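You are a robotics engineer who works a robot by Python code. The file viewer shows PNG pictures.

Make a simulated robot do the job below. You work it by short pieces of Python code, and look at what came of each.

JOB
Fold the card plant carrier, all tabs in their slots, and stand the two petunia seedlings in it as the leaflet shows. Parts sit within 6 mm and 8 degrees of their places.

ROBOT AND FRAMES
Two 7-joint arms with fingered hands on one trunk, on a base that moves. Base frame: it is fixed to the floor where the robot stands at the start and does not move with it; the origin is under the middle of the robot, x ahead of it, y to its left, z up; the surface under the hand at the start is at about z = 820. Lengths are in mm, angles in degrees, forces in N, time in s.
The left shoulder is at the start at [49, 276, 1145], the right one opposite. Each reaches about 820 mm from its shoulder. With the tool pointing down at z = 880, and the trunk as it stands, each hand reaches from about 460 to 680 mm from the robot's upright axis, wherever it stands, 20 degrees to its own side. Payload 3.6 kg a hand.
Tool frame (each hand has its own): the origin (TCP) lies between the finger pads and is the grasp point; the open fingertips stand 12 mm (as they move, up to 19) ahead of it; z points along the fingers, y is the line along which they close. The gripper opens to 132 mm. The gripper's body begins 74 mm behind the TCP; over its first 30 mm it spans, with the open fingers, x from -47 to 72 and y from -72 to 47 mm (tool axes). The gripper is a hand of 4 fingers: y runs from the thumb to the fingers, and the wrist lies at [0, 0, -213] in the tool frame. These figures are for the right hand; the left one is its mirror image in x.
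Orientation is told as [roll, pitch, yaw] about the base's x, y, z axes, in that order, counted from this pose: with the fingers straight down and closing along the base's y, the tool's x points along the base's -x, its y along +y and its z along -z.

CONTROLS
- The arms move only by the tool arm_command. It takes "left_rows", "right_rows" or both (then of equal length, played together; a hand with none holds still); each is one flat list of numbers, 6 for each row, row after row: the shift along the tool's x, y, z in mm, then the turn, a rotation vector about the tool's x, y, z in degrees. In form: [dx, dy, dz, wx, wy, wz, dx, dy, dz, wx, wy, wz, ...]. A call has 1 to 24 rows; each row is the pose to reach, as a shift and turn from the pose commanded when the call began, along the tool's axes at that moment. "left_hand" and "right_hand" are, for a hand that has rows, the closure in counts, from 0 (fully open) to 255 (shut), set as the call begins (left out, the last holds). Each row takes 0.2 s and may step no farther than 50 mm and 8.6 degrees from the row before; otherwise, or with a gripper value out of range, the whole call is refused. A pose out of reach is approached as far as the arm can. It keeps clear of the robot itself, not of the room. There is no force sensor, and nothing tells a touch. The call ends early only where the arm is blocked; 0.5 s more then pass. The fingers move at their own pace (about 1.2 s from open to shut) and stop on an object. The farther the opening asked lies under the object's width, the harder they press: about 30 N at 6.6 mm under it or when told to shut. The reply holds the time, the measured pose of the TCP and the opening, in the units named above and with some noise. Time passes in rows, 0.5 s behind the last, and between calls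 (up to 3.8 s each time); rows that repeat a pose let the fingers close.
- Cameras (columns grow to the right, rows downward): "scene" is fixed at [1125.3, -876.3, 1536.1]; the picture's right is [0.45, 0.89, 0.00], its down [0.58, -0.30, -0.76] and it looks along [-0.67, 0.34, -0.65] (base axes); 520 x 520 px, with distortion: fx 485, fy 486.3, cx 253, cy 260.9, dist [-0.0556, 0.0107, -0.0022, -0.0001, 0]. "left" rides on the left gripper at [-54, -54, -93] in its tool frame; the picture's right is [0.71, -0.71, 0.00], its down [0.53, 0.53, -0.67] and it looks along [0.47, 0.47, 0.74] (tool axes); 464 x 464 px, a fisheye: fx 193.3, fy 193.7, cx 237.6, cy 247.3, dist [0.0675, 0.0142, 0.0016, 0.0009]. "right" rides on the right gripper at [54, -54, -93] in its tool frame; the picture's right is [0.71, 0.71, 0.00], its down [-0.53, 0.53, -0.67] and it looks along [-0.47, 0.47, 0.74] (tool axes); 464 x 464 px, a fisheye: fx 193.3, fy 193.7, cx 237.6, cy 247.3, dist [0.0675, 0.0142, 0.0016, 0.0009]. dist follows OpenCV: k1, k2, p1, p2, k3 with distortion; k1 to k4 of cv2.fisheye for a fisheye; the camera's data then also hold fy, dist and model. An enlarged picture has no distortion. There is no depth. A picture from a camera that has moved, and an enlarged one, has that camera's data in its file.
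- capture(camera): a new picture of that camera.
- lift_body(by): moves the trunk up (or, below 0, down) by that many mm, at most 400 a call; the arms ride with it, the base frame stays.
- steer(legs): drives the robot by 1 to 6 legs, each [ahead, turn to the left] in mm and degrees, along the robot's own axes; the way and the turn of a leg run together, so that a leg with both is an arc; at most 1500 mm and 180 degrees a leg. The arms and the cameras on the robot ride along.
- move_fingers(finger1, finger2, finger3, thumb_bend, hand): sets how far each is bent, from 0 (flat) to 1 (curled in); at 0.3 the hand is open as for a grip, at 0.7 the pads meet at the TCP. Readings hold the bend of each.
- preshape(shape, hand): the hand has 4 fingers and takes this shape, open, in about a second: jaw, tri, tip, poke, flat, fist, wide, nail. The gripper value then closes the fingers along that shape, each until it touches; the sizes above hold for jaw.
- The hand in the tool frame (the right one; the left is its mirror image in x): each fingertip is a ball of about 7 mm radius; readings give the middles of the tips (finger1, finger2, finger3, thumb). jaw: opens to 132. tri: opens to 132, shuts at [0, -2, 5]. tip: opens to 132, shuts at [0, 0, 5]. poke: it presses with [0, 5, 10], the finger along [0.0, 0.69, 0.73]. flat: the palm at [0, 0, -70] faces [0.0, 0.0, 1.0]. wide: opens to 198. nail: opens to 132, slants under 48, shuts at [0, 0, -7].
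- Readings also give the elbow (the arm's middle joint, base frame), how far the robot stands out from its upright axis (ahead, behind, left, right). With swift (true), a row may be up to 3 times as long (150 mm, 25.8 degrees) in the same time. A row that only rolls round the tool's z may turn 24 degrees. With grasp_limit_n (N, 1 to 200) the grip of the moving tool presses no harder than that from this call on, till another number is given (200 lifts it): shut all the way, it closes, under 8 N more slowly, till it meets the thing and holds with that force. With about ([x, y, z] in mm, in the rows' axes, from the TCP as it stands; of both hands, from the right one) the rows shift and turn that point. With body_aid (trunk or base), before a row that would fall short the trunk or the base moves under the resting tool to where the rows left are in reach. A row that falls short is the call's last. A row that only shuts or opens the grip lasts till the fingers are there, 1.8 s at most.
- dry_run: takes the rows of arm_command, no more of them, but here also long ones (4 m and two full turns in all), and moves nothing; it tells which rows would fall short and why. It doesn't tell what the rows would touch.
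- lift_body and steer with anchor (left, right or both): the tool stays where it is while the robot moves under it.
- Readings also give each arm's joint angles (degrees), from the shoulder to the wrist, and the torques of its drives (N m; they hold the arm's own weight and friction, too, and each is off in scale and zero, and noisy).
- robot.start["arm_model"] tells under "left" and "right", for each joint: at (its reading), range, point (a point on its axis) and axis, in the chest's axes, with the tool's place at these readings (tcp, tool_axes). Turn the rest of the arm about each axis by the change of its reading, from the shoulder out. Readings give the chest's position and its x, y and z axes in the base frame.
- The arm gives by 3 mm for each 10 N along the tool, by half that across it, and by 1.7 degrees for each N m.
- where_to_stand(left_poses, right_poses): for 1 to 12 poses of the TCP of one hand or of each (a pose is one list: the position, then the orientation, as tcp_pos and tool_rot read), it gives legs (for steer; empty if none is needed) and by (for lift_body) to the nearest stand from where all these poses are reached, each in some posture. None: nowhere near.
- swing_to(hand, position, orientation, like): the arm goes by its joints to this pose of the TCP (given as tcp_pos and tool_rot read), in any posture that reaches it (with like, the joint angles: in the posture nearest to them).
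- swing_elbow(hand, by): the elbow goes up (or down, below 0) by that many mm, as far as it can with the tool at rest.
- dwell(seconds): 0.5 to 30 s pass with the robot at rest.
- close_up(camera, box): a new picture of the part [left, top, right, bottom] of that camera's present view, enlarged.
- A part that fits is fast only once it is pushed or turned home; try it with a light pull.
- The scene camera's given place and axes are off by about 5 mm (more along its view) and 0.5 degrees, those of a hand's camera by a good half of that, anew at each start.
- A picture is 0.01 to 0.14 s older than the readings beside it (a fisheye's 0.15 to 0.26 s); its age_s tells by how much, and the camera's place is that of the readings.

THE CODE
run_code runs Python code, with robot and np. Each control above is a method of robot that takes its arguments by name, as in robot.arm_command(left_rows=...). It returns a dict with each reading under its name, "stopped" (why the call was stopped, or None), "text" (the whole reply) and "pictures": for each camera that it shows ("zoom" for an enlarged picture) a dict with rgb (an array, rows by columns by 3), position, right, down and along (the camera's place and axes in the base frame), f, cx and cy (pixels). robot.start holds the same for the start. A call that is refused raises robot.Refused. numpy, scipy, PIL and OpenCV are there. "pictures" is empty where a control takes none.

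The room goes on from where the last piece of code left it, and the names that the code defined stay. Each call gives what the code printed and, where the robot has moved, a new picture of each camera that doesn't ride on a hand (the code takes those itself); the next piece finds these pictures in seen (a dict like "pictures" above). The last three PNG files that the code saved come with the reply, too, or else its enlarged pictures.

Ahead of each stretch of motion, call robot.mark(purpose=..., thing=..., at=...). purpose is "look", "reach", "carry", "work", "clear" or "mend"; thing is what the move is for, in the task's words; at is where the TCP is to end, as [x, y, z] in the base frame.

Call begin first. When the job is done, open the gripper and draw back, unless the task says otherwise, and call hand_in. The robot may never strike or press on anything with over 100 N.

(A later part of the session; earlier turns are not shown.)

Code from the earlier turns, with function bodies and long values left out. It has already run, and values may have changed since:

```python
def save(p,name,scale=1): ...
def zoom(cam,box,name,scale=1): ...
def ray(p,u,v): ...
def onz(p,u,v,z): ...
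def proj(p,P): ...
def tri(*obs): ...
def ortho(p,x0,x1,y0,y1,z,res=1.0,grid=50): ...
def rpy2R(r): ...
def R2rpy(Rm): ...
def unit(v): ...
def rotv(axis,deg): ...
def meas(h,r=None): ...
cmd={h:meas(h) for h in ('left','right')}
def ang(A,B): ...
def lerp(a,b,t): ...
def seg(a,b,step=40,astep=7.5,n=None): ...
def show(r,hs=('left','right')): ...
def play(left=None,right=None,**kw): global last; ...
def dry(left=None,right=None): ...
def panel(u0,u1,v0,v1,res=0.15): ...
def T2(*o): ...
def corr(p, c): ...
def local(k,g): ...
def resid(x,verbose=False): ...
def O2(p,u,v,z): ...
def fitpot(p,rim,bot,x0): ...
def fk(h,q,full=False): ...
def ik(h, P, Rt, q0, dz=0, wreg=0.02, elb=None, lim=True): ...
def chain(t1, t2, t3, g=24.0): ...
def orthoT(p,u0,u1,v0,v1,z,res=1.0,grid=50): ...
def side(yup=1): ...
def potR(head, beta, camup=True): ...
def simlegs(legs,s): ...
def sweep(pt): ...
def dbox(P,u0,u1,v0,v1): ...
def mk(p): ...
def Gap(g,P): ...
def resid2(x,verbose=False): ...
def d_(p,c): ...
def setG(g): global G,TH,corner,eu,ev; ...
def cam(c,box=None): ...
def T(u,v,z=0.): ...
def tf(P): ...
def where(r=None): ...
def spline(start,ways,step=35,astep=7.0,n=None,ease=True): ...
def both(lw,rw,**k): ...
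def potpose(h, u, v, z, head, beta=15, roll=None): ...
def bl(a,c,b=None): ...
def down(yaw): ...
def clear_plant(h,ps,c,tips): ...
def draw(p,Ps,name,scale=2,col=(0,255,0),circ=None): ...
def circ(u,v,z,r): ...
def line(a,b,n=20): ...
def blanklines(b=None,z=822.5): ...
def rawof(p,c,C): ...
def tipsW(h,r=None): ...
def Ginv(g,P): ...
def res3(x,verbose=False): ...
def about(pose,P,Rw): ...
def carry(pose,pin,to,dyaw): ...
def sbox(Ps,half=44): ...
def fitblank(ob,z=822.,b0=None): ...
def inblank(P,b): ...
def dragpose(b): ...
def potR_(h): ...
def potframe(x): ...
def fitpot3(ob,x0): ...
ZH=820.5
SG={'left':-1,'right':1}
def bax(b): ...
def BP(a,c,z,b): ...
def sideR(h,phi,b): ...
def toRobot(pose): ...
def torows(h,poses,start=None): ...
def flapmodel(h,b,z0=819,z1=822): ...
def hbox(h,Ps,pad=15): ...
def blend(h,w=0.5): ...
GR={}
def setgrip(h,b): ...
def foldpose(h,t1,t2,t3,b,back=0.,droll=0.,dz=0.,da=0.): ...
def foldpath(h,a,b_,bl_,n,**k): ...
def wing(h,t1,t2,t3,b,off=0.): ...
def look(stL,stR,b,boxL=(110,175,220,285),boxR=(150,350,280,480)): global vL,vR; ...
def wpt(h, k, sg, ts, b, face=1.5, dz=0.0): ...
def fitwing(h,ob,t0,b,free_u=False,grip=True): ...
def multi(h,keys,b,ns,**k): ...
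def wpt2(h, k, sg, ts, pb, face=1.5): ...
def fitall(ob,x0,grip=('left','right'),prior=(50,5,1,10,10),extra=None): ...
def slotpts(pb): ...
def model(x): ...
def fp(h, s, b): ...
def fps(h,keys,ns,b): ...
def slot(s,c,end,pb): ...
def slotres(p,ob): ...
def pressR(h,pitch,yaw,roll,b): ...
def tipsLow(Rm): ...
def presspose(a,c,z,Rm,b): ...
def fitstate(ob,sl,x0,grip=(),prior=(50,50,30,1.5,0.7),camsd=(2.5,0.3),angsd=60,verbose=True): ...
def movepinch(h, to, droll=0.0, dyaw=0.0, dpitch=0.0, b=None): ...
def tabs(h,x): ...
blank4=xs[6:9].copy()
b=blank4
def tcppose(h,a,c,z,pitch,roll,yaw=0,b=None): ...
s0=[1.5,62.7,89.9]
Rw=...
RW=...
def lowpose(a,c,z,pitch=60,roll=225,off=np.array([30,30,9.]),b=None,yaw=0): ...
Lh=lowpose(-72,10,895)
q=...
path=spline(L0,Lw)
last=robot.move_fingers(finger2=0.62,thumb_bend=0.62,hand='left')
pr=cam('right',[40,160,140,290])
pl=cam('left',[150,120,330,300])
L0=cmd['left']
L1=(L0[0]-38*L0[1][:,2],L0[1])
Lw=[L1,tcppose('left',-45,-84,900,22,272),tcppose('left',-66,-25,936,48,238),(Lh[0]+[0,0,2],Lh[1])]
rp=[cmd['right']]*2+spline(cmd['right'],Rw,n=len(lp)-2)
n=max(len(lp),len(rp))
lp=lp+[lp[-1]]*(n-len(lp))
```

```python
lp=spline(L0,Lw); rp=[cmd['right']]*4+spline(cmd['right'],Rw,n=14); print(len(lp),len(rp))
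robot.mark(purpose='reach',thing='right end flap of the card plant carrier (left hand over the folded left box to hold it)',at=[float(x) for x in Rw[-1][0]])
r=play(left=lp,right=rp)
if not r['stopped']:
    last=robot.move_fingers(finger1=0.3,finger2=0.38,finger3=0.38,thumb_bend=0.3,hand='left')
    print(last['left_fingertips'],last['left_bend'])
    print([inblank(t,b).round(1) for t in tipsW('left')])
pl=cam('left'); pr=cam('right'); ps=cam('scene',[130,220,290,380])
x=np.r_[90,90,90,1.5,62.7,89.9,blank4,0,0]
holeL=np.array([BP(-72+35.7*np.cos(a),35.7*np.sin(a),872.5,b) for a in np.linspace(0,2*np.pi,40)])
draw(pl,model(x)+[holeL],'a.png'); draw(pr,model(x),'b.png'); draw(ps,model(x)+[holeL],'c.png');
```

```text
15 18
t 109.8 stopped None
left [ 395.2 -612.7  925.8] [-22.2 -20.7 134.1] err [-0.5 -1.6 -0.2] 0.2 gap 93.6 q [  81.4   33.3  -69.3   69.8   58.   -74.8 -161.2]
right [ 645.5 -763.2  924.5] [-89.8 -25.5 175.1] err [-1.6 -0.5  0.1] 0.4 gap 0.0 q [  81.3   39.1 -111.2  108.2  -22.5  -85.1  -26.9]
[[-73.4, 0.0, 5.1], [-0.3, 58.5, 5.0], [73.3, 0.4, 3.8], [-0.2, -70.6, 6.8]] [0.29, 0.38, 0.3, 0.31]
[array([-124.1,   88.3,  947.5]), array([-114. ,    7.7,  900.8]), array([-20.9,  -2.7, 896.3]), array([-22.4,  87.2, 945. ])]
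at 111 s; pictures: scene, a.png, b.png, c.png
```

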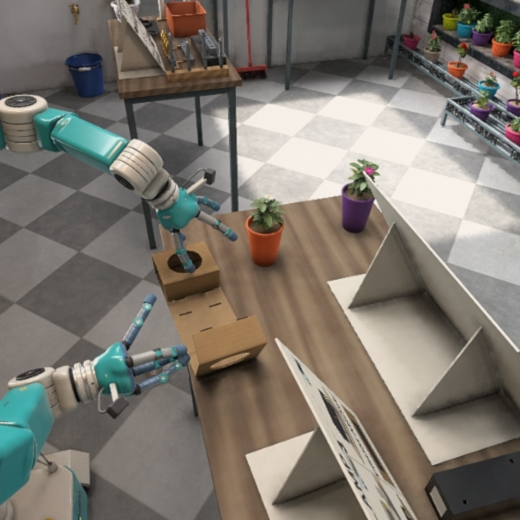

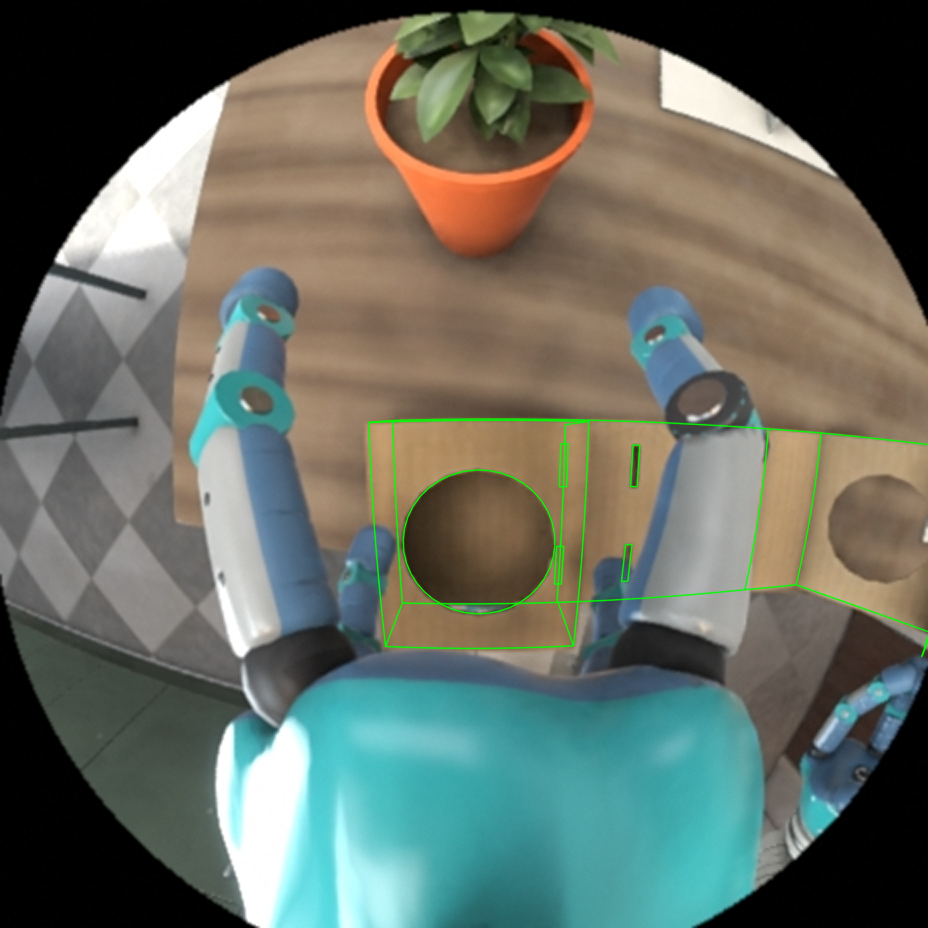

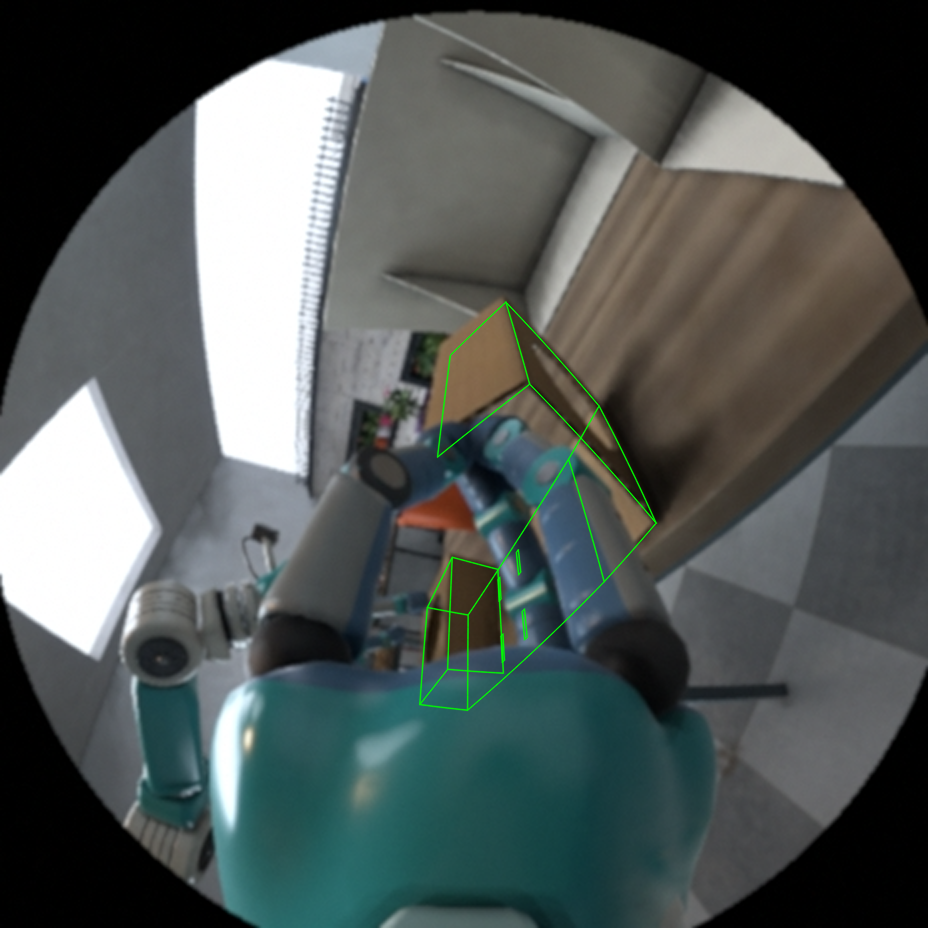

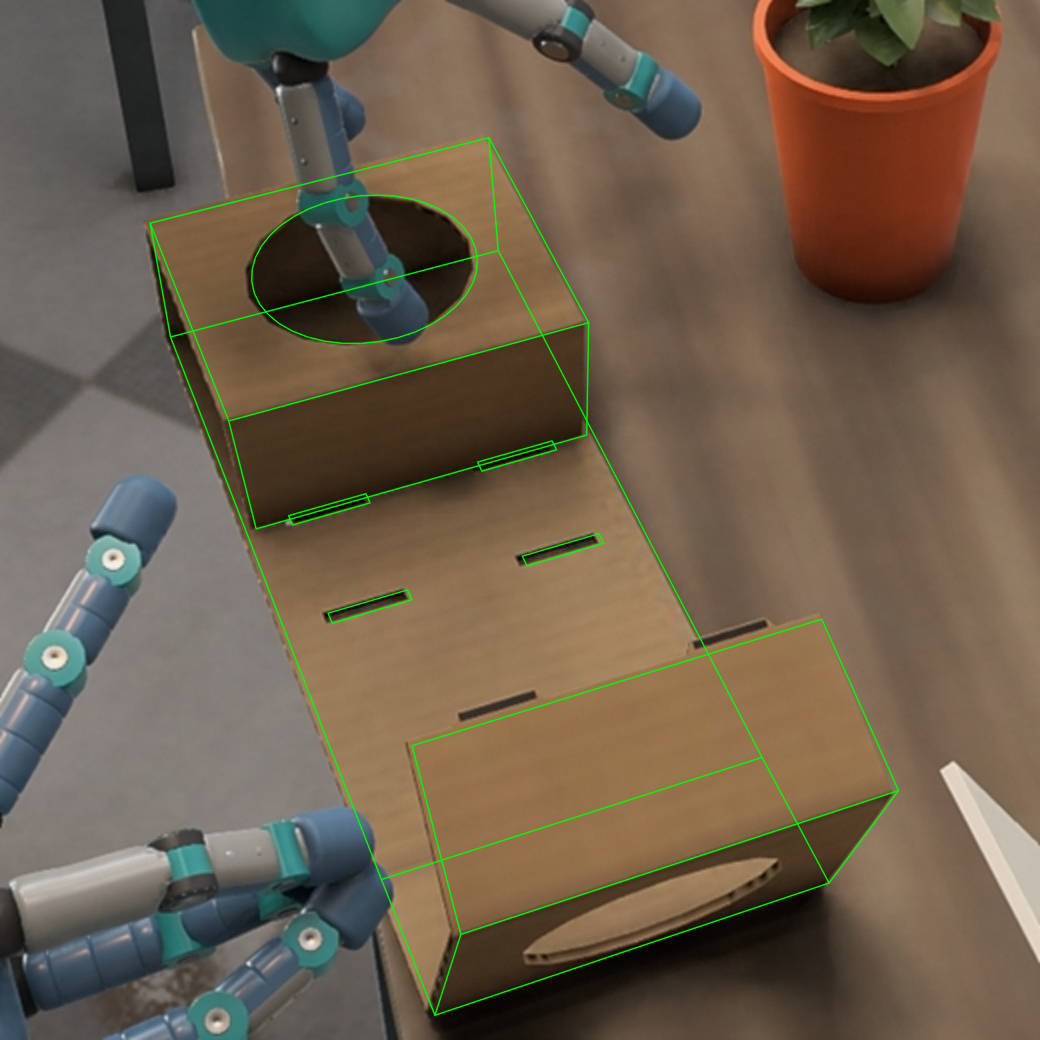

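```python
TILT=rotv([0,1,0],-6)
def fq(s,b=None,h='right'):
    b=blank4 if b is None else b
    s=list(s)+[0]*(8-len(s)); k=GR[h]; q=chain(*s[:3],k['g'])[2]; e1,e2=bax(b)
    Rm=rotv(e1,-s[4])@sideR(h,s[0]+s[1]+s[2]+s[3],b)@TILT
    return BP(SG[h]*(q[0]+s[6]),k['c']-s[7],ZH+q[1]+s[5],b)-Rm@k['off'],Rm
def fqs(keys,ns,b=None):
    K=[np.r_[k,np.zeros(8-len(k))] for k in keys]
    return [fq(a+(c-a)*i/n,b) for a,c,n in zip(K,K[1:],ns) for i in range(1,n+1)]
GR['right']=dict(off=np.array([0,0.5,5.0]),g=27.,c=-46.0)
Rg=fq(s0)
robot.mark(purpose='reach',thing='right end flap of the card plant carrier (left hand presses the left box down)',at=[float(x) for x in Rg[0]])
last=robot.move_fingers(finger1=0,finger3=0,finger2=0.62,thumb_bend=0.62,hand='right')
print(last['left_fingertips'],last['left_bend'],last['right_fingertips'],last['right_bend'])
t=np.array(last['left_fingertips']); offL=(t[1]+t[2])/2
Lp=lowpose(-72,10,876.0,off=offL); Lq=lowpose(-72,10,883,off=offL)
print([inblank(Lp[0]+Lp[1]@x,b).round(1) for x in t])
lp=seg(cmd['left'],Lq,n=3)+seg(Lq,Lp,n=3)
rp=seg(cmd['right'],fq(s0+[0,0,0,0,28]),n=4)+seg(fq(s0+[0,0,0,0,28]),Rg,n=3)+[Rg]
r=play(left=lp,right=rp)
print([inblank(t,b).round(1) for t in tipsW('left')]); print([inblank(t,b).round(1) for t in tipsW('right')],last['right_bend'])
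pl=cam('left'); pr=cam('right',[160,150,320,310]); ps=cam('scene',[130,220,290,380])
draw(pl,model(x)+[holeL],'a.png'); draw(pr,model(x),'b.png'); draw(ps,model(x)+[holeL],'c.png');
```

```text
[[-73.4, 0.0, 5.1], [-0.3, 58.5, 5.0], [60.8, 0.3, 6.6], [0.2, -72.8, 4.9]] [0.3, 0.38, 0.38, 0.3] [[66.2, 0.8, 9.2], [-0.4, 18.9, 5.6], [-99.0, -0.1, -12.9], [-0.3, -19.7, 5.3]] [0.33, 0.62, 0.0, 0.63]
[array([-124.5,   91.1,  923.6]), array([-114.2,   10.5,  877.2]), array([-29.8,   9.5, 874.8]), array([-21. ,  90.5, 923.5])]
t 115.1 stopped None
left [ 395.8 -609.   907.1] [-22.1 -20.5 134. ] err [0.6 0.7 5. ] 0.3 gap 88.1 q [  80.    32.1  -69.9   67.7   57.2  -73.  -161.6]
right [ 651.  -726.8  922.8] [ -93.   -25.8 -178.1] err [ 0.8 -0.5 -0.5] 0.1 gap 86.6 q [  81.8   38.7 -112.8   99.   -29.   -75.4  -20.3]
[array([-123.8,   92.2,  928.4]), array([-114.5,   10.2,  881.3]), array([-29.3,  10. , 880. ]), array([-20.3,  91.2, 928.4])]
[array([280.9, -51.4, 879.4]), array([183. , -45.9, 906.2]), array([105. , -74.7, 965.4]), array([200.1, -46.2, 940.9])] [0.0, 0.62, 0.0, 0.63]
at 115 s; pictures: scene, a.png, b.png, c.png
```

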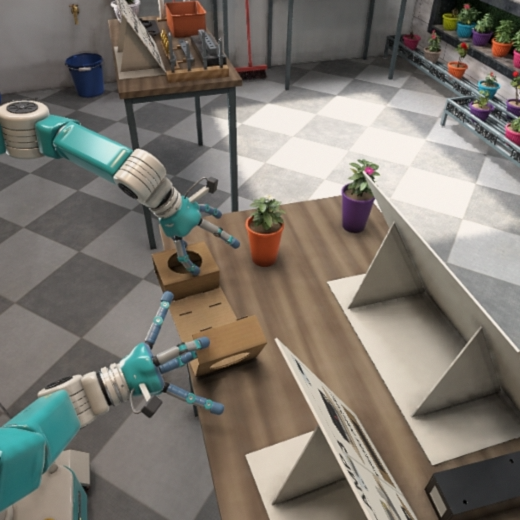

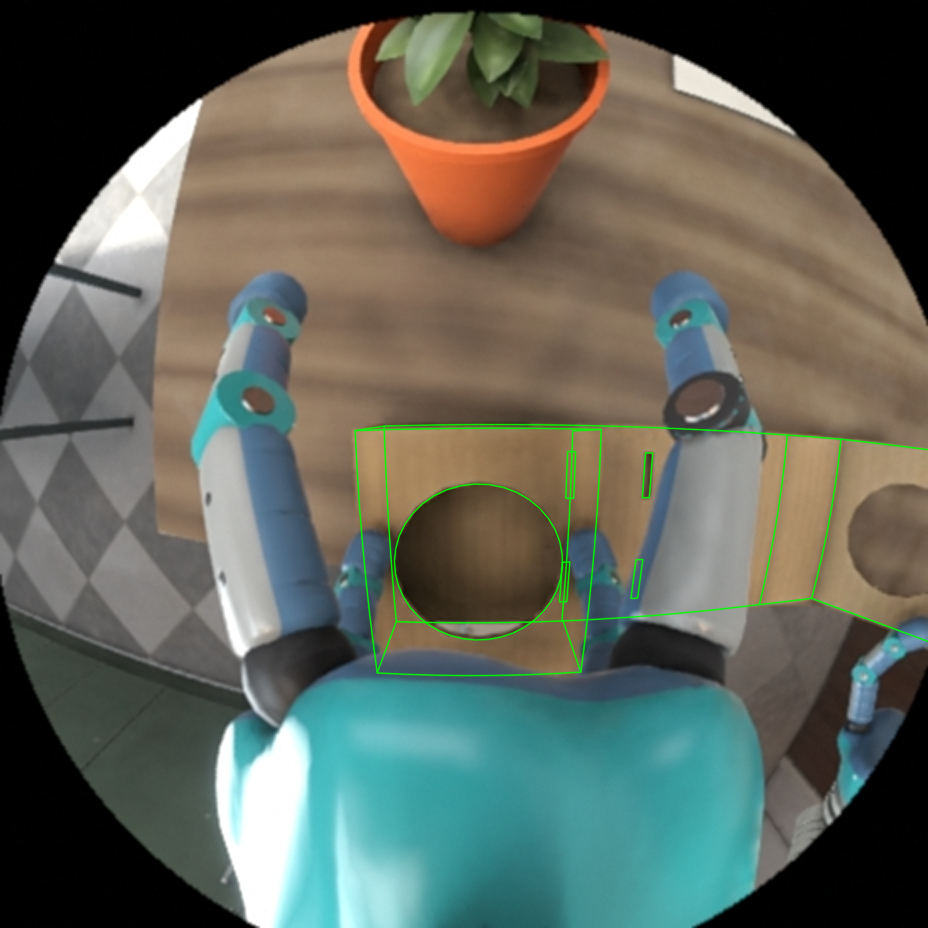

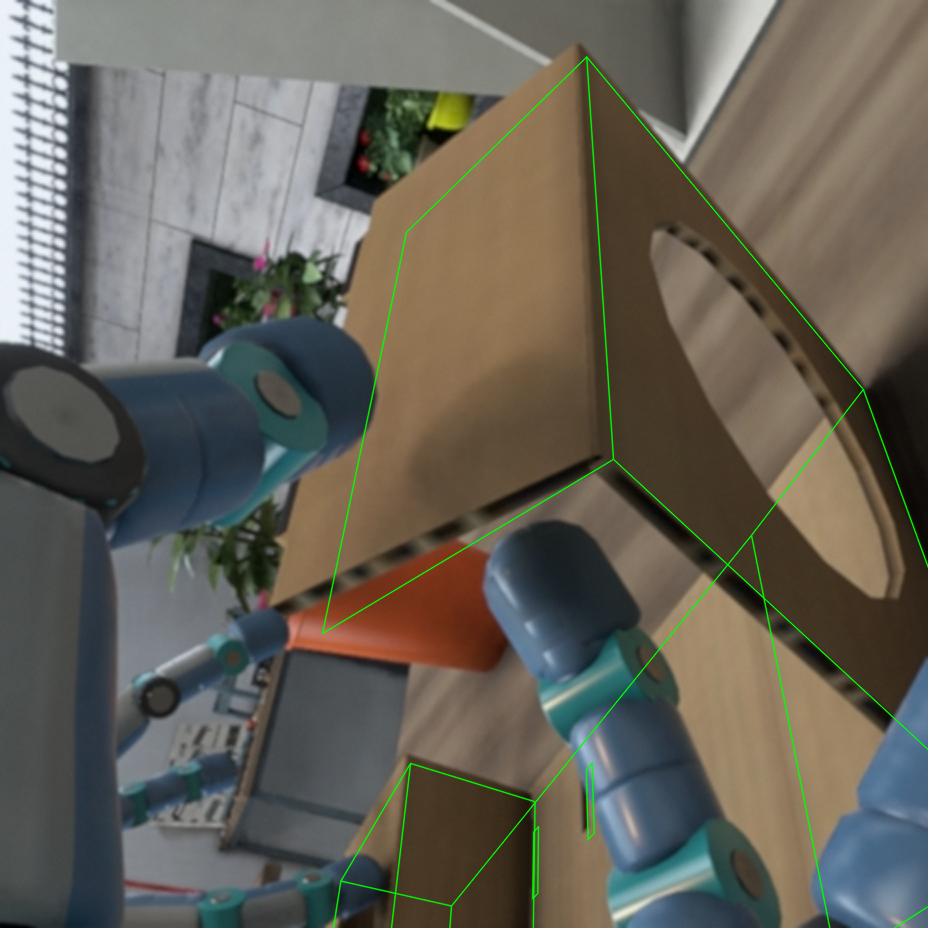

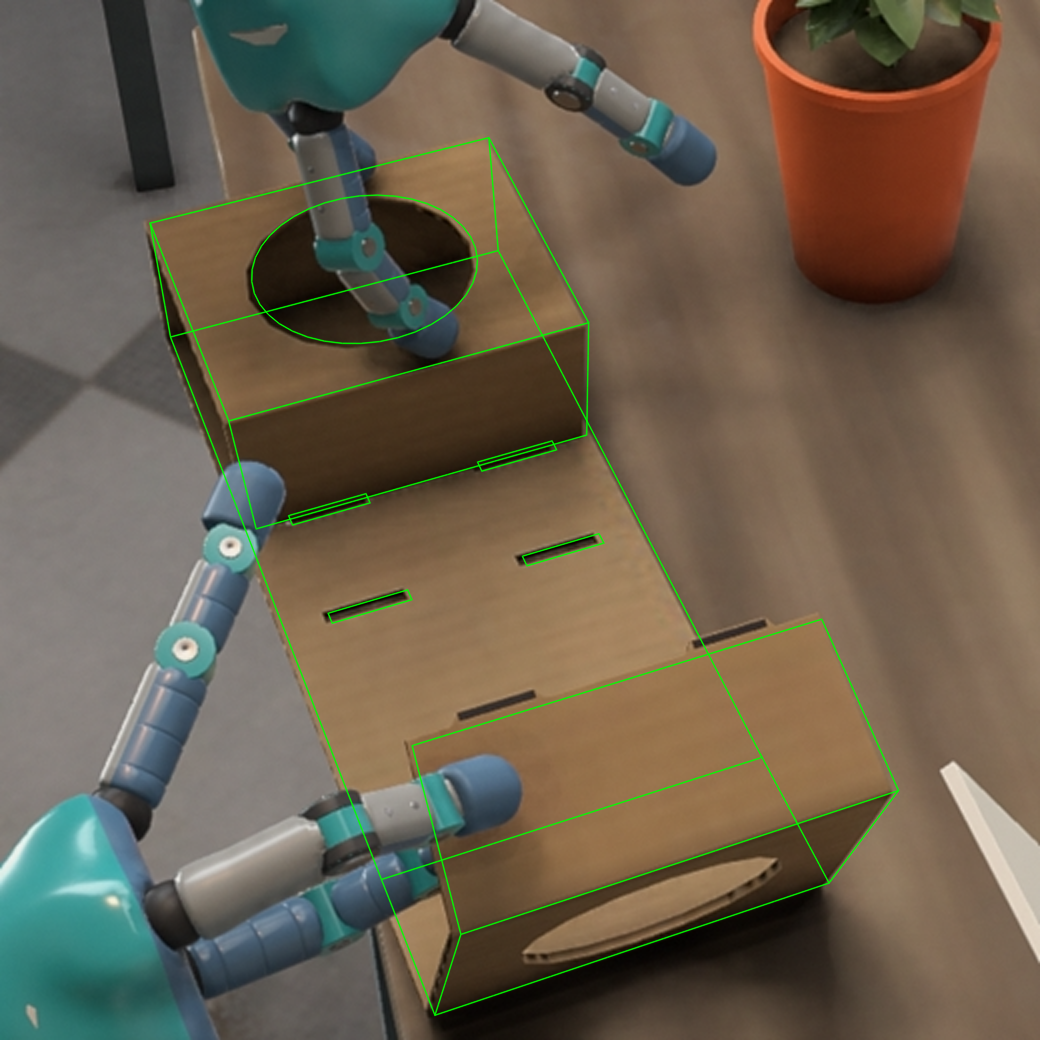

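```python
robot.mark(purpose='reach',thing='right end flap of the card plant carrier',at=[float(x) for x in cmd['right'][0]])
last=robot.move_fingers(finger2=0.73,thumb_bend=0.73,hand='right'); show(last)
print(last['right_fingertips'],last['right_bend'])
print([inblank(t,b).round(1) for t in tipsW('right')])
pr=cam('right',[160,150,320,310]); ps=cam('scene',[130,220,290,380])
draw(pr,model(x),'b.png'); draw(ps,model(x)+[holeL],'c.png');
```

```text
t 116.4 stopped None
left [ 395.8 -609.   907.1] [-22.1 -20.5 134. ] err [0.6 0.7 5. ] 0.3 gap 88.1 q [  80.    32.1  -69.9   67.8   57.1  -73.  -161.6]
right [ 651.2 -726.5  923. ] [ -93.   -25.8 -178.1] err [ 1.  -0.2 -0.3] 0.1 gap 84.4 q [  81.8   38.7 -112.8   99.   -28.9  -75.3  -20.3]
[[98.2, 0.2, -10.4], [-0.7, 7.0, 5.3], [-99.0, -0.1, -12.9], [0.3, -4.4, 4.3]] [0.0, 0.7, 0.0, 0.69]
[array([281.1, -51.1, 879.6]), array([188.2, -45.9, 917.3]), array([105.1, -74.4, 965.6]), array([194.2, -46.8, 927. ])]
at 116 s; pictures: scene, b.png, c.png
```

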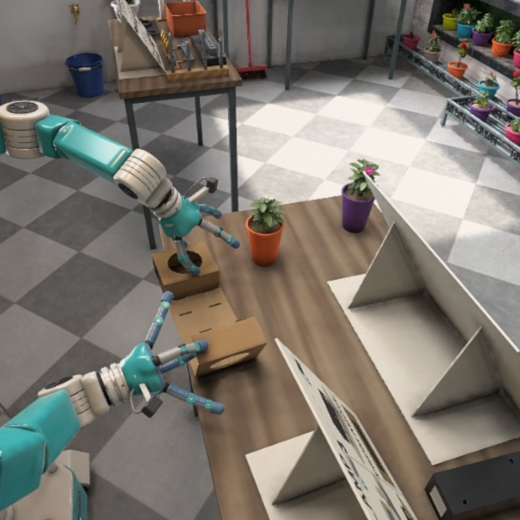

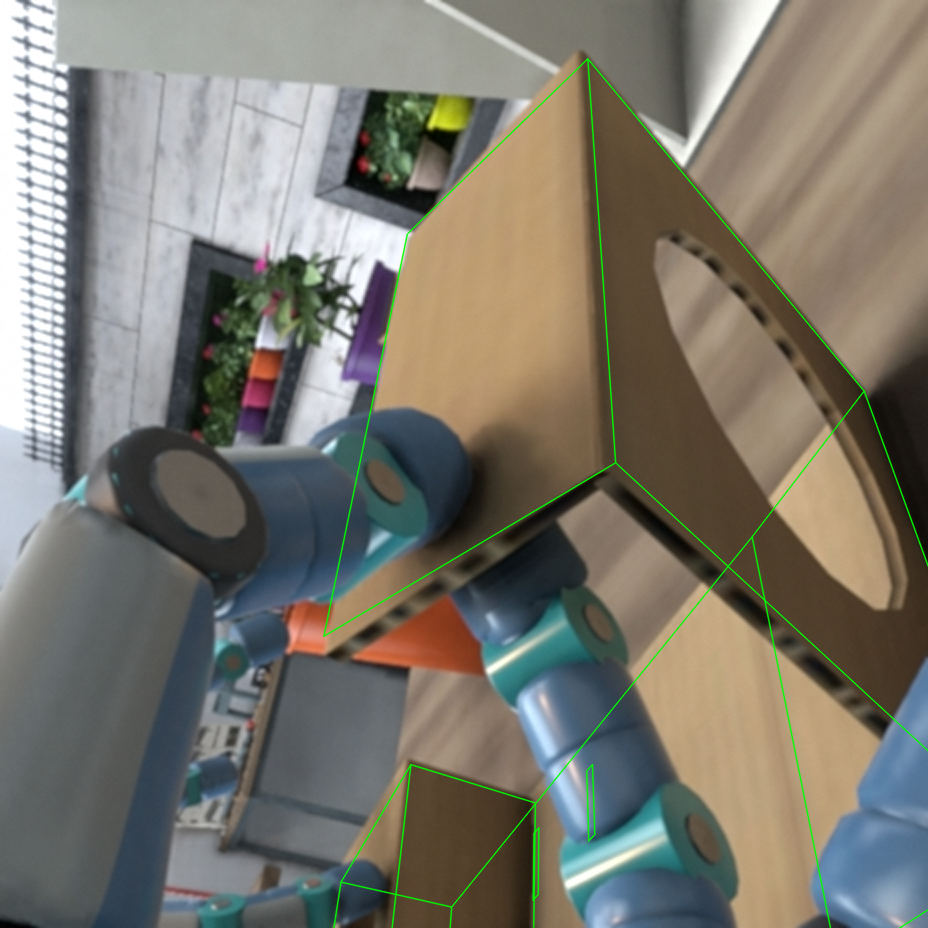

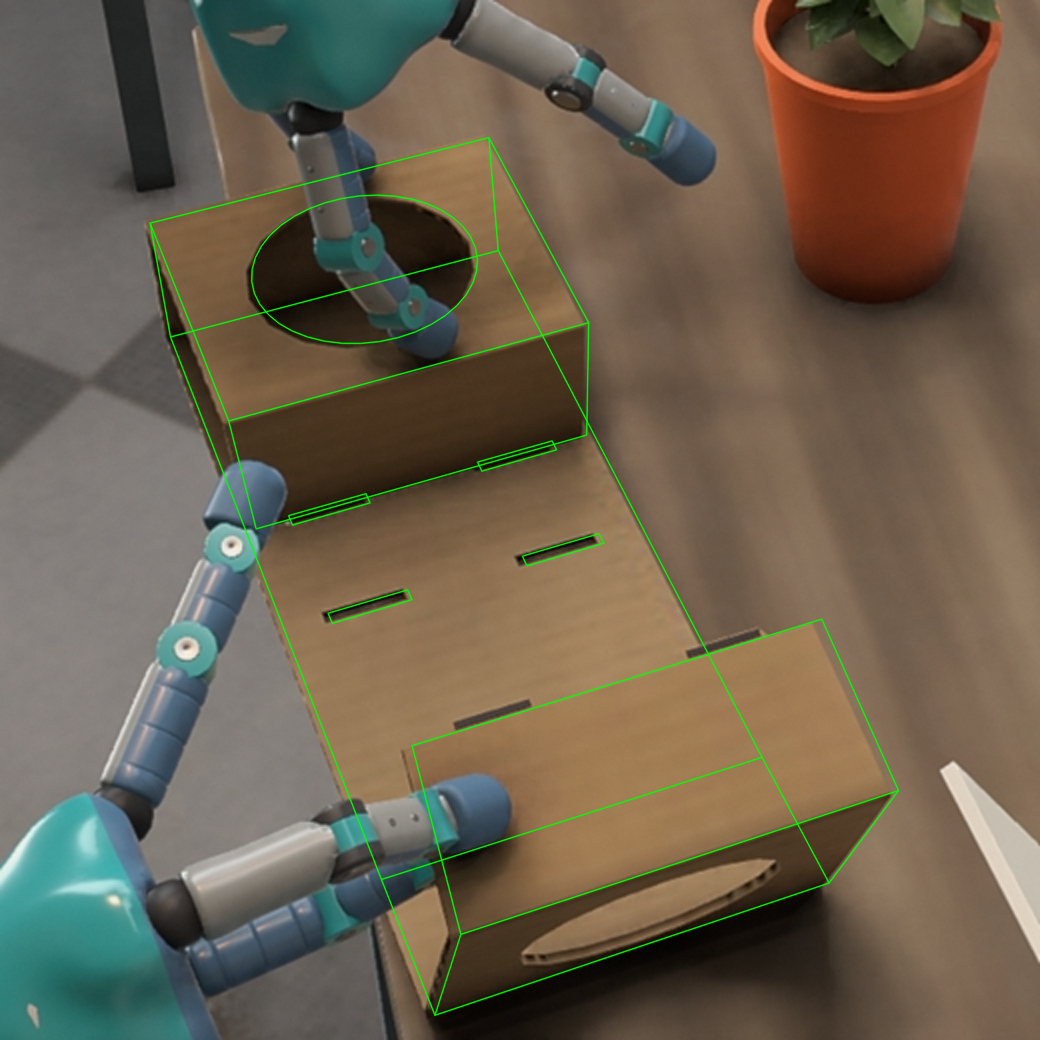

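```python
def tri2(obs):
    A=np.zeros((3,3)); y=np.zeros(3)
    for p,u,v in obs:
        o,d=ray(p,(u-.5)/2,(v-.5)/2); M=np.eye(3)-np.outer(d,d); A+=M; y+=M@o
    return np.linalg.solve(A,y)
for a,c in (((315,885),(412,307)),((222,908),(365,247))):
    print(inblank(tri2([(pr,*a),(ps,*c)]),b))
t=np.array(last['right_fingertips']); GR['right']['off']=(t[1]+t[3])/2
q=inblank(cmd['right'][0]+cmd['right'][1]@GR['right']['off'],b); print(q, chain(*s0,27)[2]+[0,ZH]); GR['right']['c']=q[1]
keys=[s0+[0],[30,72,92,10],[60,80,94,18],[84,83,96,22],[90,84,96,24]]
rp=fqs(keys,[6,6,5,2])
for w in rp: print([inblank(w[0]+w[1]@np.array(x),b).round(0).tolist() for x in (GR['right']['off'],t[0],t[2],[54,-54,-93])], tf(w[0]+w[1]@t[2]).round(0))
print([round(ang(a[1],c[1]),1) for a,c in zip([cmd['right']]+rp,rp)])
r=dry(right=rp)
```

```text
[-19.4   2.8 897.8]
[-22.   -9.  923.8]
[190.1 -46.2 922.5] [190.7 923.1]
[[179.0, -46.0, 929.0], [274.0, -51.0, 900.0], [88.0, -74.0, 959.0], [257.0, -138.0, 962.0]] [382. -17. 959.]
[[167.0, -46.0, 933.0], [265.0, -51.0, 918.0], [72.0, -74.0, 950.0], [239.0, -138.0, 977.0]] [367. -19. 950.]
[[155.0, -46.0, 936.0], [254.0, -51.0, 935.0], [59.0, -74.0, 939.0], [220.0, -138.0, 990.0]] [353. -21. 939.]
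[[143.0, -46.0, 937.0], [241.0, -51.0, 951.0], [47.0, -74.0, 926.0], [199.0, -138.0, 1000.0]] [342. -23. 926.]
[[130.0, -46.0, 937.0], [226.0, -51.0, 965.0], [37.0, -74.0, 913.0], [177.0, -138.0, 1008.0]] [332. -24. 913.]
[[118.0, -46.0, 936.0], [209.0, -51.0, 978.0], [29.0, -74.0, 898.0], [154.0, -138.0, 1013.0]] [324. -25. 898.]
[[106.0, -46.0, 934.0], [190.0, -51.0, 988.0], [24.0, -74.0, 884.0], [131.0, -138.0, 1015.0]] [319. -26. 884.]
[[95.0, -46.0, 931.0], [170.0, -51.0, 995.0], [20.0, -74.0, 870.0], [108.0, -138.0, 1014.0]] [315. -26. 870.]
[[83.0, -46.0, 926.0], [149.0, -51.0, 1001.0], [18.0, -74.0, 855.0], [85.0, -138.0, 1011.0]] [313. -26. 855.]
[[73.0, -46.0, 920.0], [128.0, -51.0, 1003.0], [18.0, -74.0, 841.0], [63.0, -138.0, 1004.0]] [313. -26. 841.]
[[63.0, -46.0, 914.0], [106.0, -51.0, 1003.0], [20.0, -74.0, 828.0], [42.0, -138.0, 995.0]] [315. -26. 828.]
[[55.0, -46.0, 906.0], [84.0, -51.0, 1001.0], [24.0, -74.0, 815.0], [22.0, -138.0, 984.0]] [319. -26. 815.]
[[48.0, -46.0, 899.0], [66.0, -51.0, 997.0], [27.0, -74.0, 805.0], [6.0, -138.0, 973.0]] [322. -25. 805.]
[[41.0, -46.0, 891.0], [48.0, -51.0, 991.0], [32.0, -74.0, 795.0], [-9.0, -138.0, 960.0]] [327. -24. 795.]
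[[36.0, -46.0, 883.0], [31.0, -51.0, 983.0], [37.0, -74.0, 787.0], [-22.0, -138.0, 946.0]] [332. -24. 787.]
[[31.0, -46.0, 875.0], [15.0, -51.0, 973.0], [43.0, -74.0, 779.0], [-33.0, -138.0, 930.0]] [338. -23. 779.]
[[27.0, -46.0, 866.0], [-0.0, -51.0, 962.0], [50.0, -74.0, 772.0], [-43.0, -138.0, 914.0]] [345. -22. 772.]
[[25.0, -46.0, 860.0], [-10.0, -51.0, 953.0], [55.0, -74.0, 769.0], [-49.0, -138.0, 902.0]] [350. -21. 769.]
[[23.0, -46.0, 854.0], [-19.0, -51.0, 944.0], [61.0, -74.0, 765.0], [-54.0, -138.0, 890.0]] [355. -21. 765.]
[np.float64(8.3), np.float64(8.3), np.float64(8.3), np.float64(8.3), np.float64(8.3), np.float64(8.3), np.float64(8.0), np.float64(8.0), np.float64(8.0), np.float64(8.0), np.float64(8.0), np.float64(8.0), np.float64(6.6), np.float64(6.6), np.float64(6.6), np.float64(6.6), np.float64(6.6), np.float64(4.5), np.float64(4.5)]
every row is in reach
right fingertips at the last pose, as now bent (base frame): [[440.0, -710.0, 944.0], [487.0, -708.0, 856.0], [518.0, -738.0, 765.0], [477.0, -708.0, 852.0]]
at 116 s; pictures: scene
```

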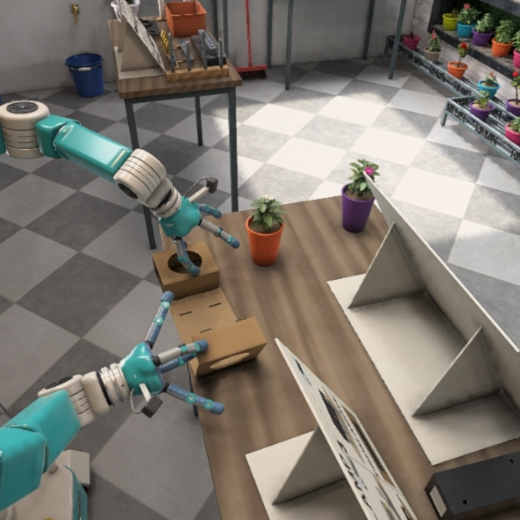

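```python
robot.mark(purpose='work',thing='right wall of the card plant carrier, folded over toward its slots',at=[float(x) for x in rp[-1][0]])
r=play(right=rp+[rp[-1]])
print([inblank(t,b).round(1) for t in tipsW('right')]); print([inblank(t,b).round(1) for t in tipsW('left')]); print(last['right_fingertips'])
x=np.r_[90,90,90,90,84,96,blank4,0,0]
pl=cam('left',[270,190,390,310]); pr=cam('right',[150,130,310,290]); ps=cam('scene',[140,230,260,350])
save(pl,'a.png',2); save(pr,'b.png',2); draw(ps,model(x),'c.png');
```

```text
t 120.9 stopped None
right [ 480.8 -711.   854.5] [ 77.   65.4 -19.4] err [0.1 0.9 0.4] 0.3 gap 84.3 q [  92.4   -2.  -126.    72.1   10.7  -80.4 -153.1]
[array([-18.6, -50.1, 944.8]), array([ 28.2, -45.6, 858.3]), array([ 60.5, -73.2, 765.7]), array([ 17.8, -47.4, 852.6])]
[array([-123.6,   90.2,  928.8]), array([-114.8,    9.1,  881.7]), array([-27.8,   5.1, 881.1]), array([-20. ,  89.1, 927.9])]
[[98.2, 0.2, -10.4], [1.1, 7.8, 4.4], [-99.0, -0.1, -12.9], [0.0, -4.0, 2.7]]
at 121 s; pictures: scene, a.png, b.png, c.png
```

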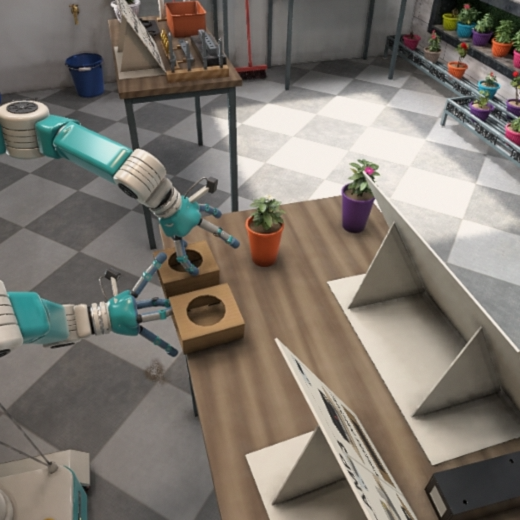

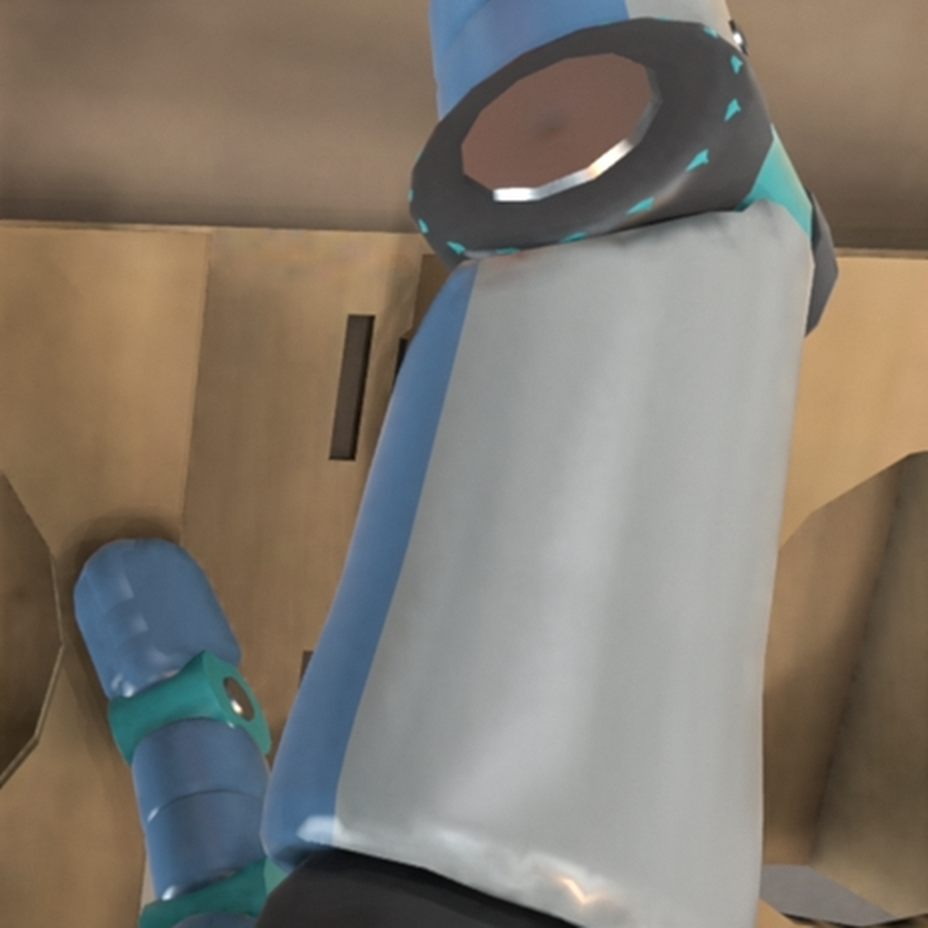

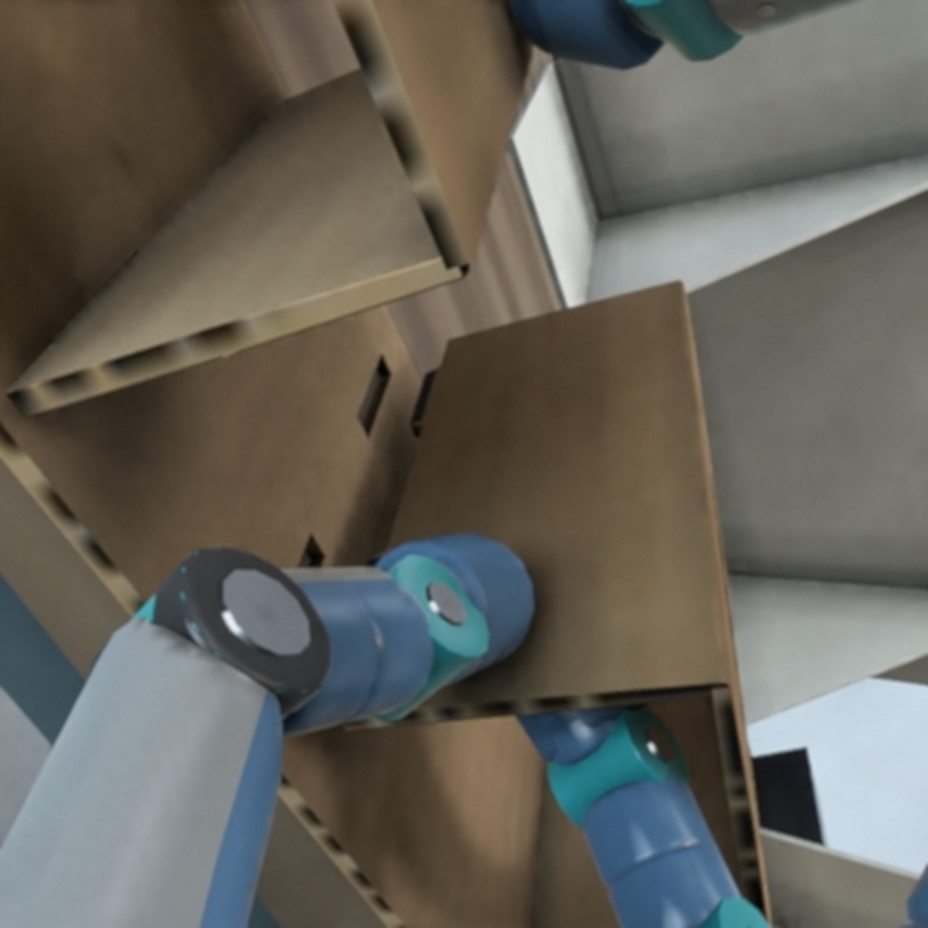

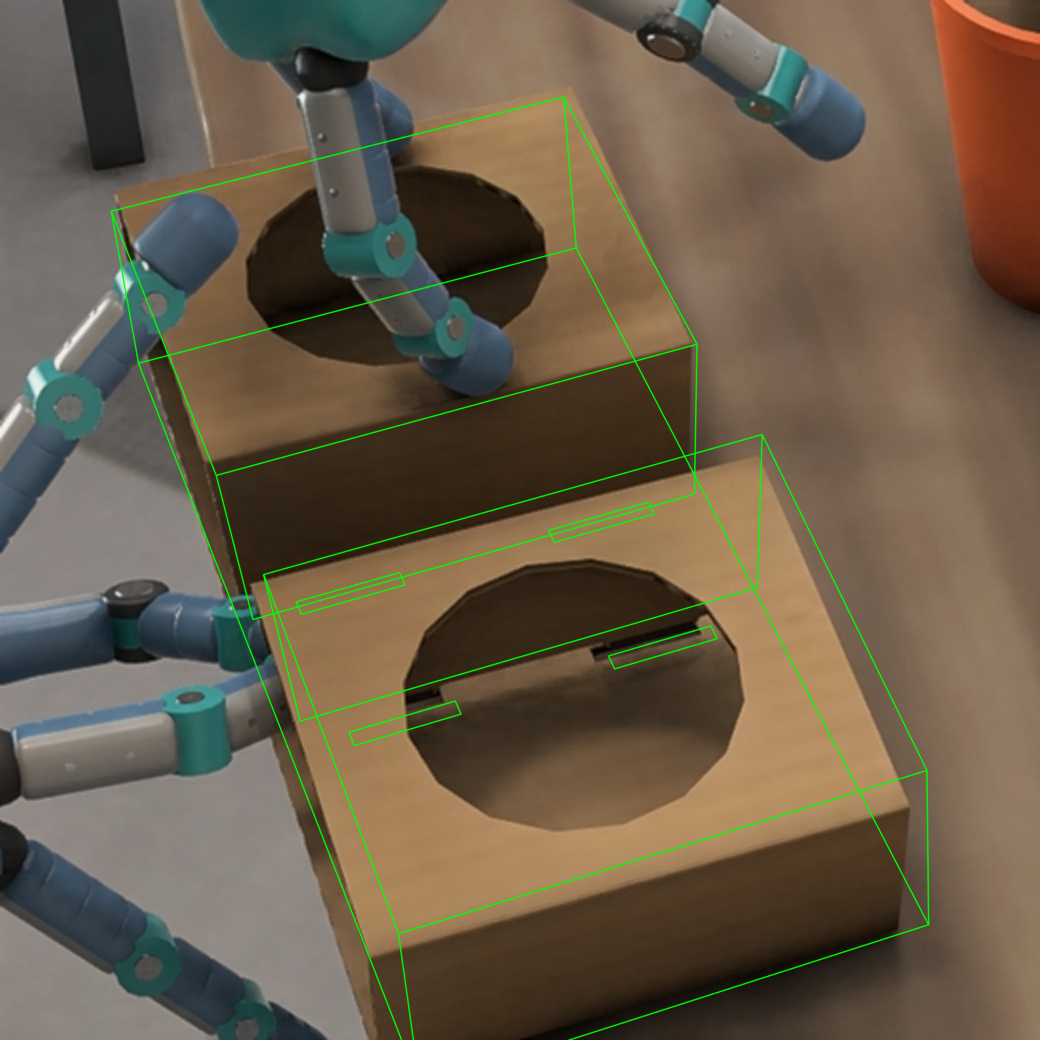

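```python
pl=cam('left',[295,215,345,265]); pr=cam('right',[200,180,240,220]); ps=cam('scene',[180,290,230,340])
save(pl,'a.png',2); save(pr,'b.png',2); save(ps,'c.png',2)
print(pl['rgb'].shape,pr['rgb'].shape,ps['rgb'].shape)
```

```text
(464, 464, 3) (464, 464, 3) (520, 520, 3)
at 121 s; pictures: a.png, b.png, c.png
```

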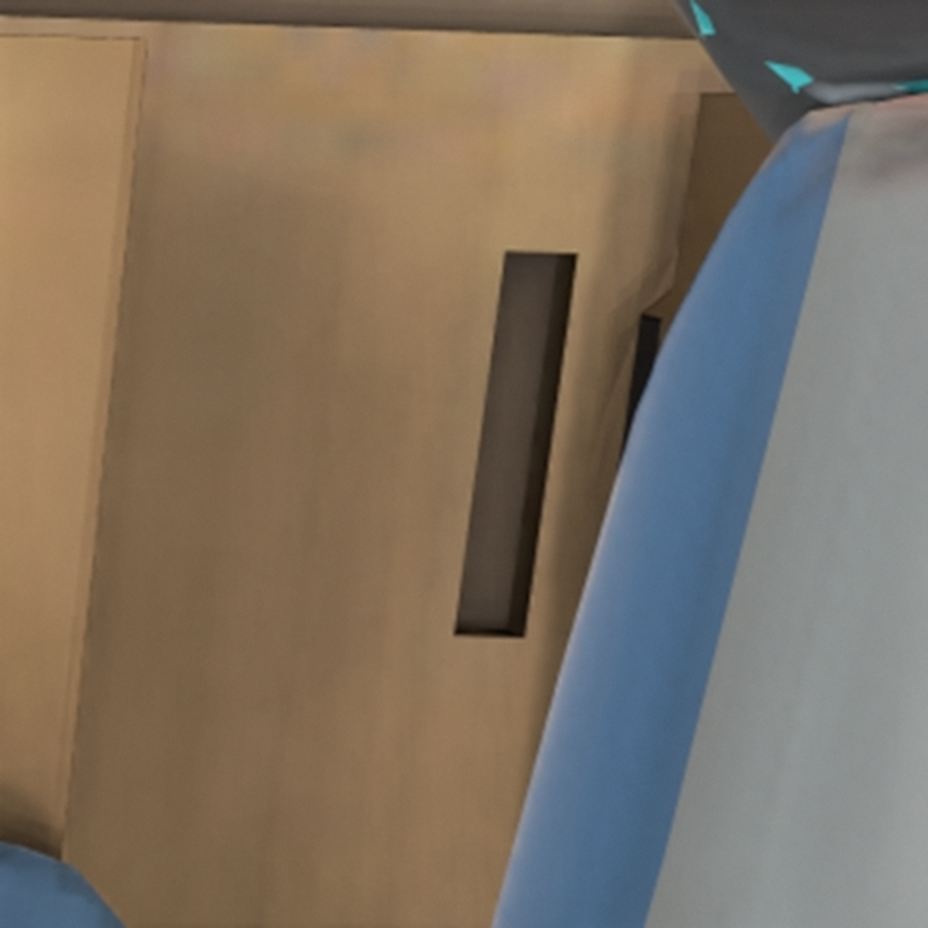

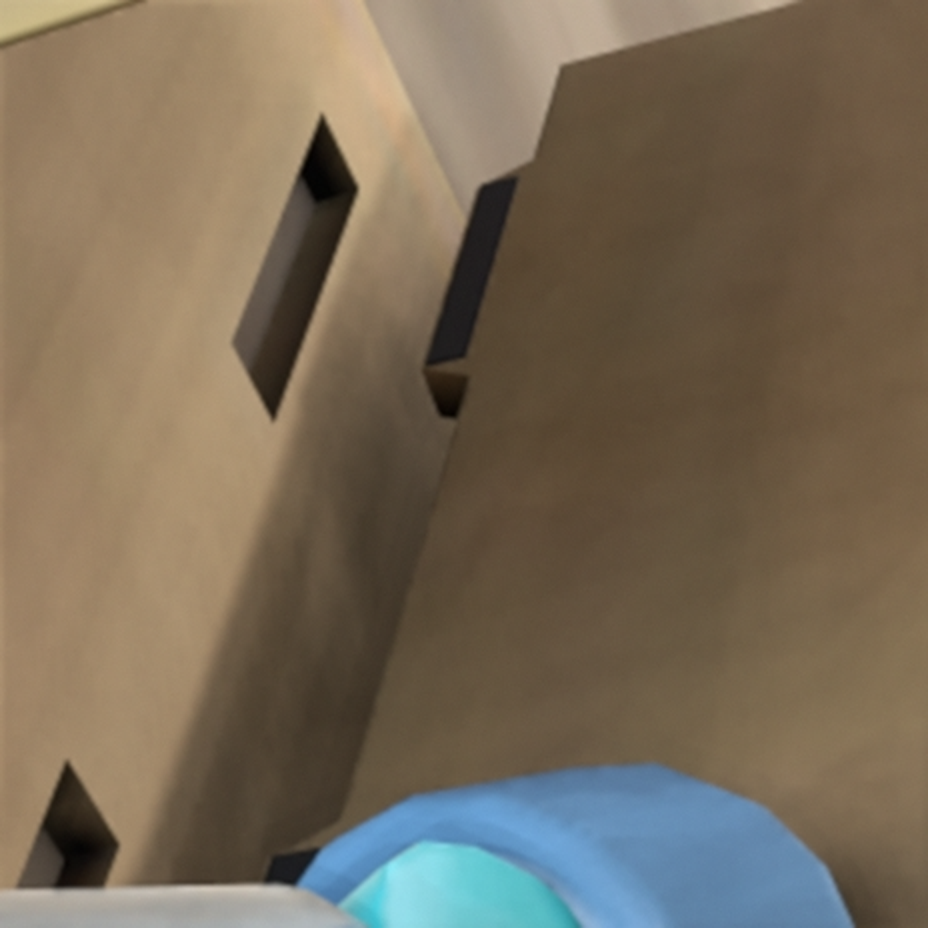

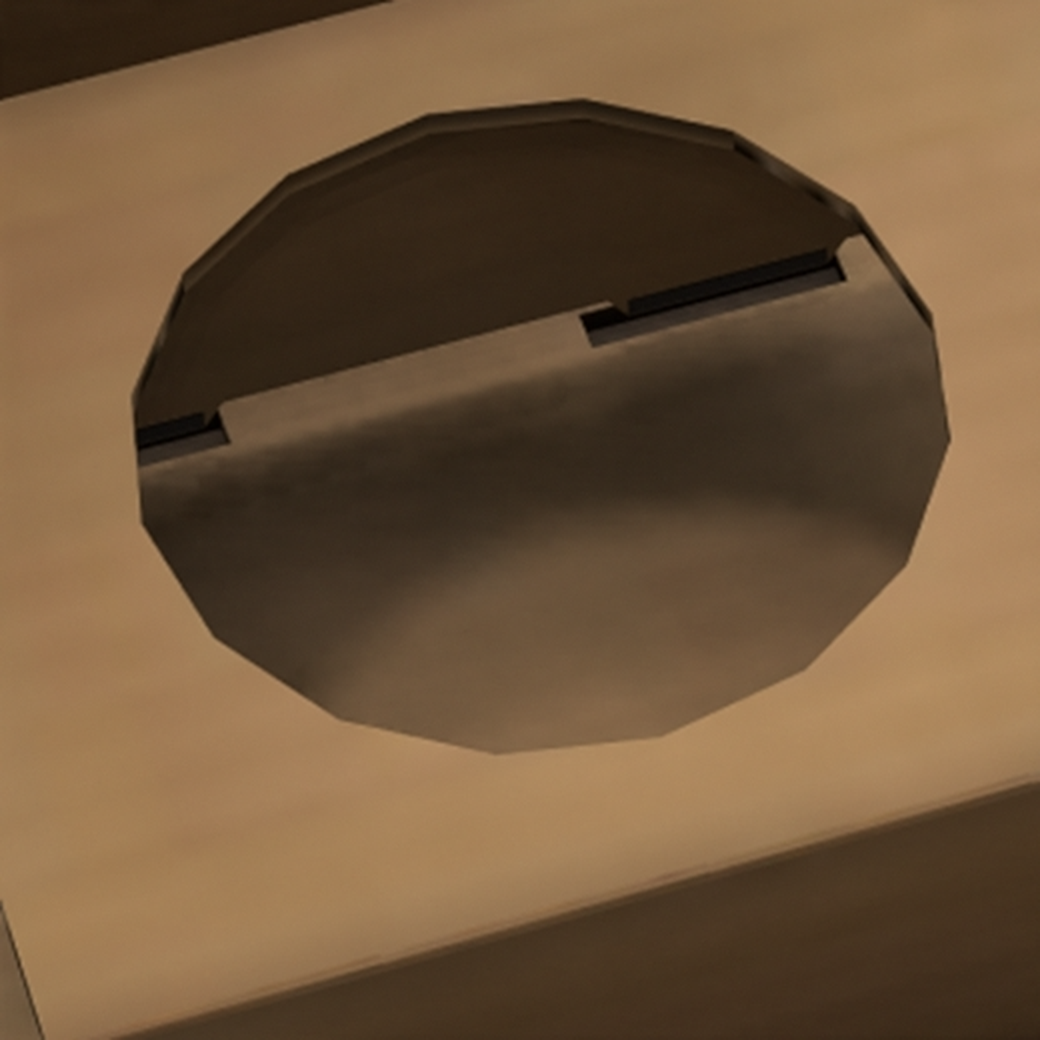

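```python
S=[tri2([(pl,*a),(pr,*c)]) for a,c in (((505,251),(322,114)),((578,254),(358,188)),((454,634),(233,343)),((525,637),(274,421)))]
tb=tri2([(pl,642,315),(pr,480,186)]); fc=tri2([(pl,700,93),(pr,562,66)])
for P in S+[tb,fc]: print(inblank(P,b))
print('slot dir',np.degrees(np.arctan2(*(inblank(S[0]+S[1]-S[2]-S[3]+S[0],b)-inblank(S[0],b))[:2])))
# scene: fit of the base and wing from several corners
ps2=cam('scene',[140,230,260,350]); pr2=cam('right',[150,130,310,290])
for u,v in ((581,316),(591,347),(846,280),(231,442)): print(inblank(O2(ps,u,v,822),b))
```

```text
[ 19.2  42.8 822. ]
[ 23.8  42.7 822. ]
[ 18.2  16.9 822.1]
[ 22.9  16.8 822.2]
[ 24.6  39.6 829.7]
[ 25.5  53.6 832.5]
slot dir 2.1868995747964703
[ 16.6  15.4 822. ]
[ 20.9  15.  822. ]
[ 21.9  40.7 822. ]
[ 19.5 -20.7 822. ]
at 121 s; pictures: 294_zoom.png, 295_zoom.png
```

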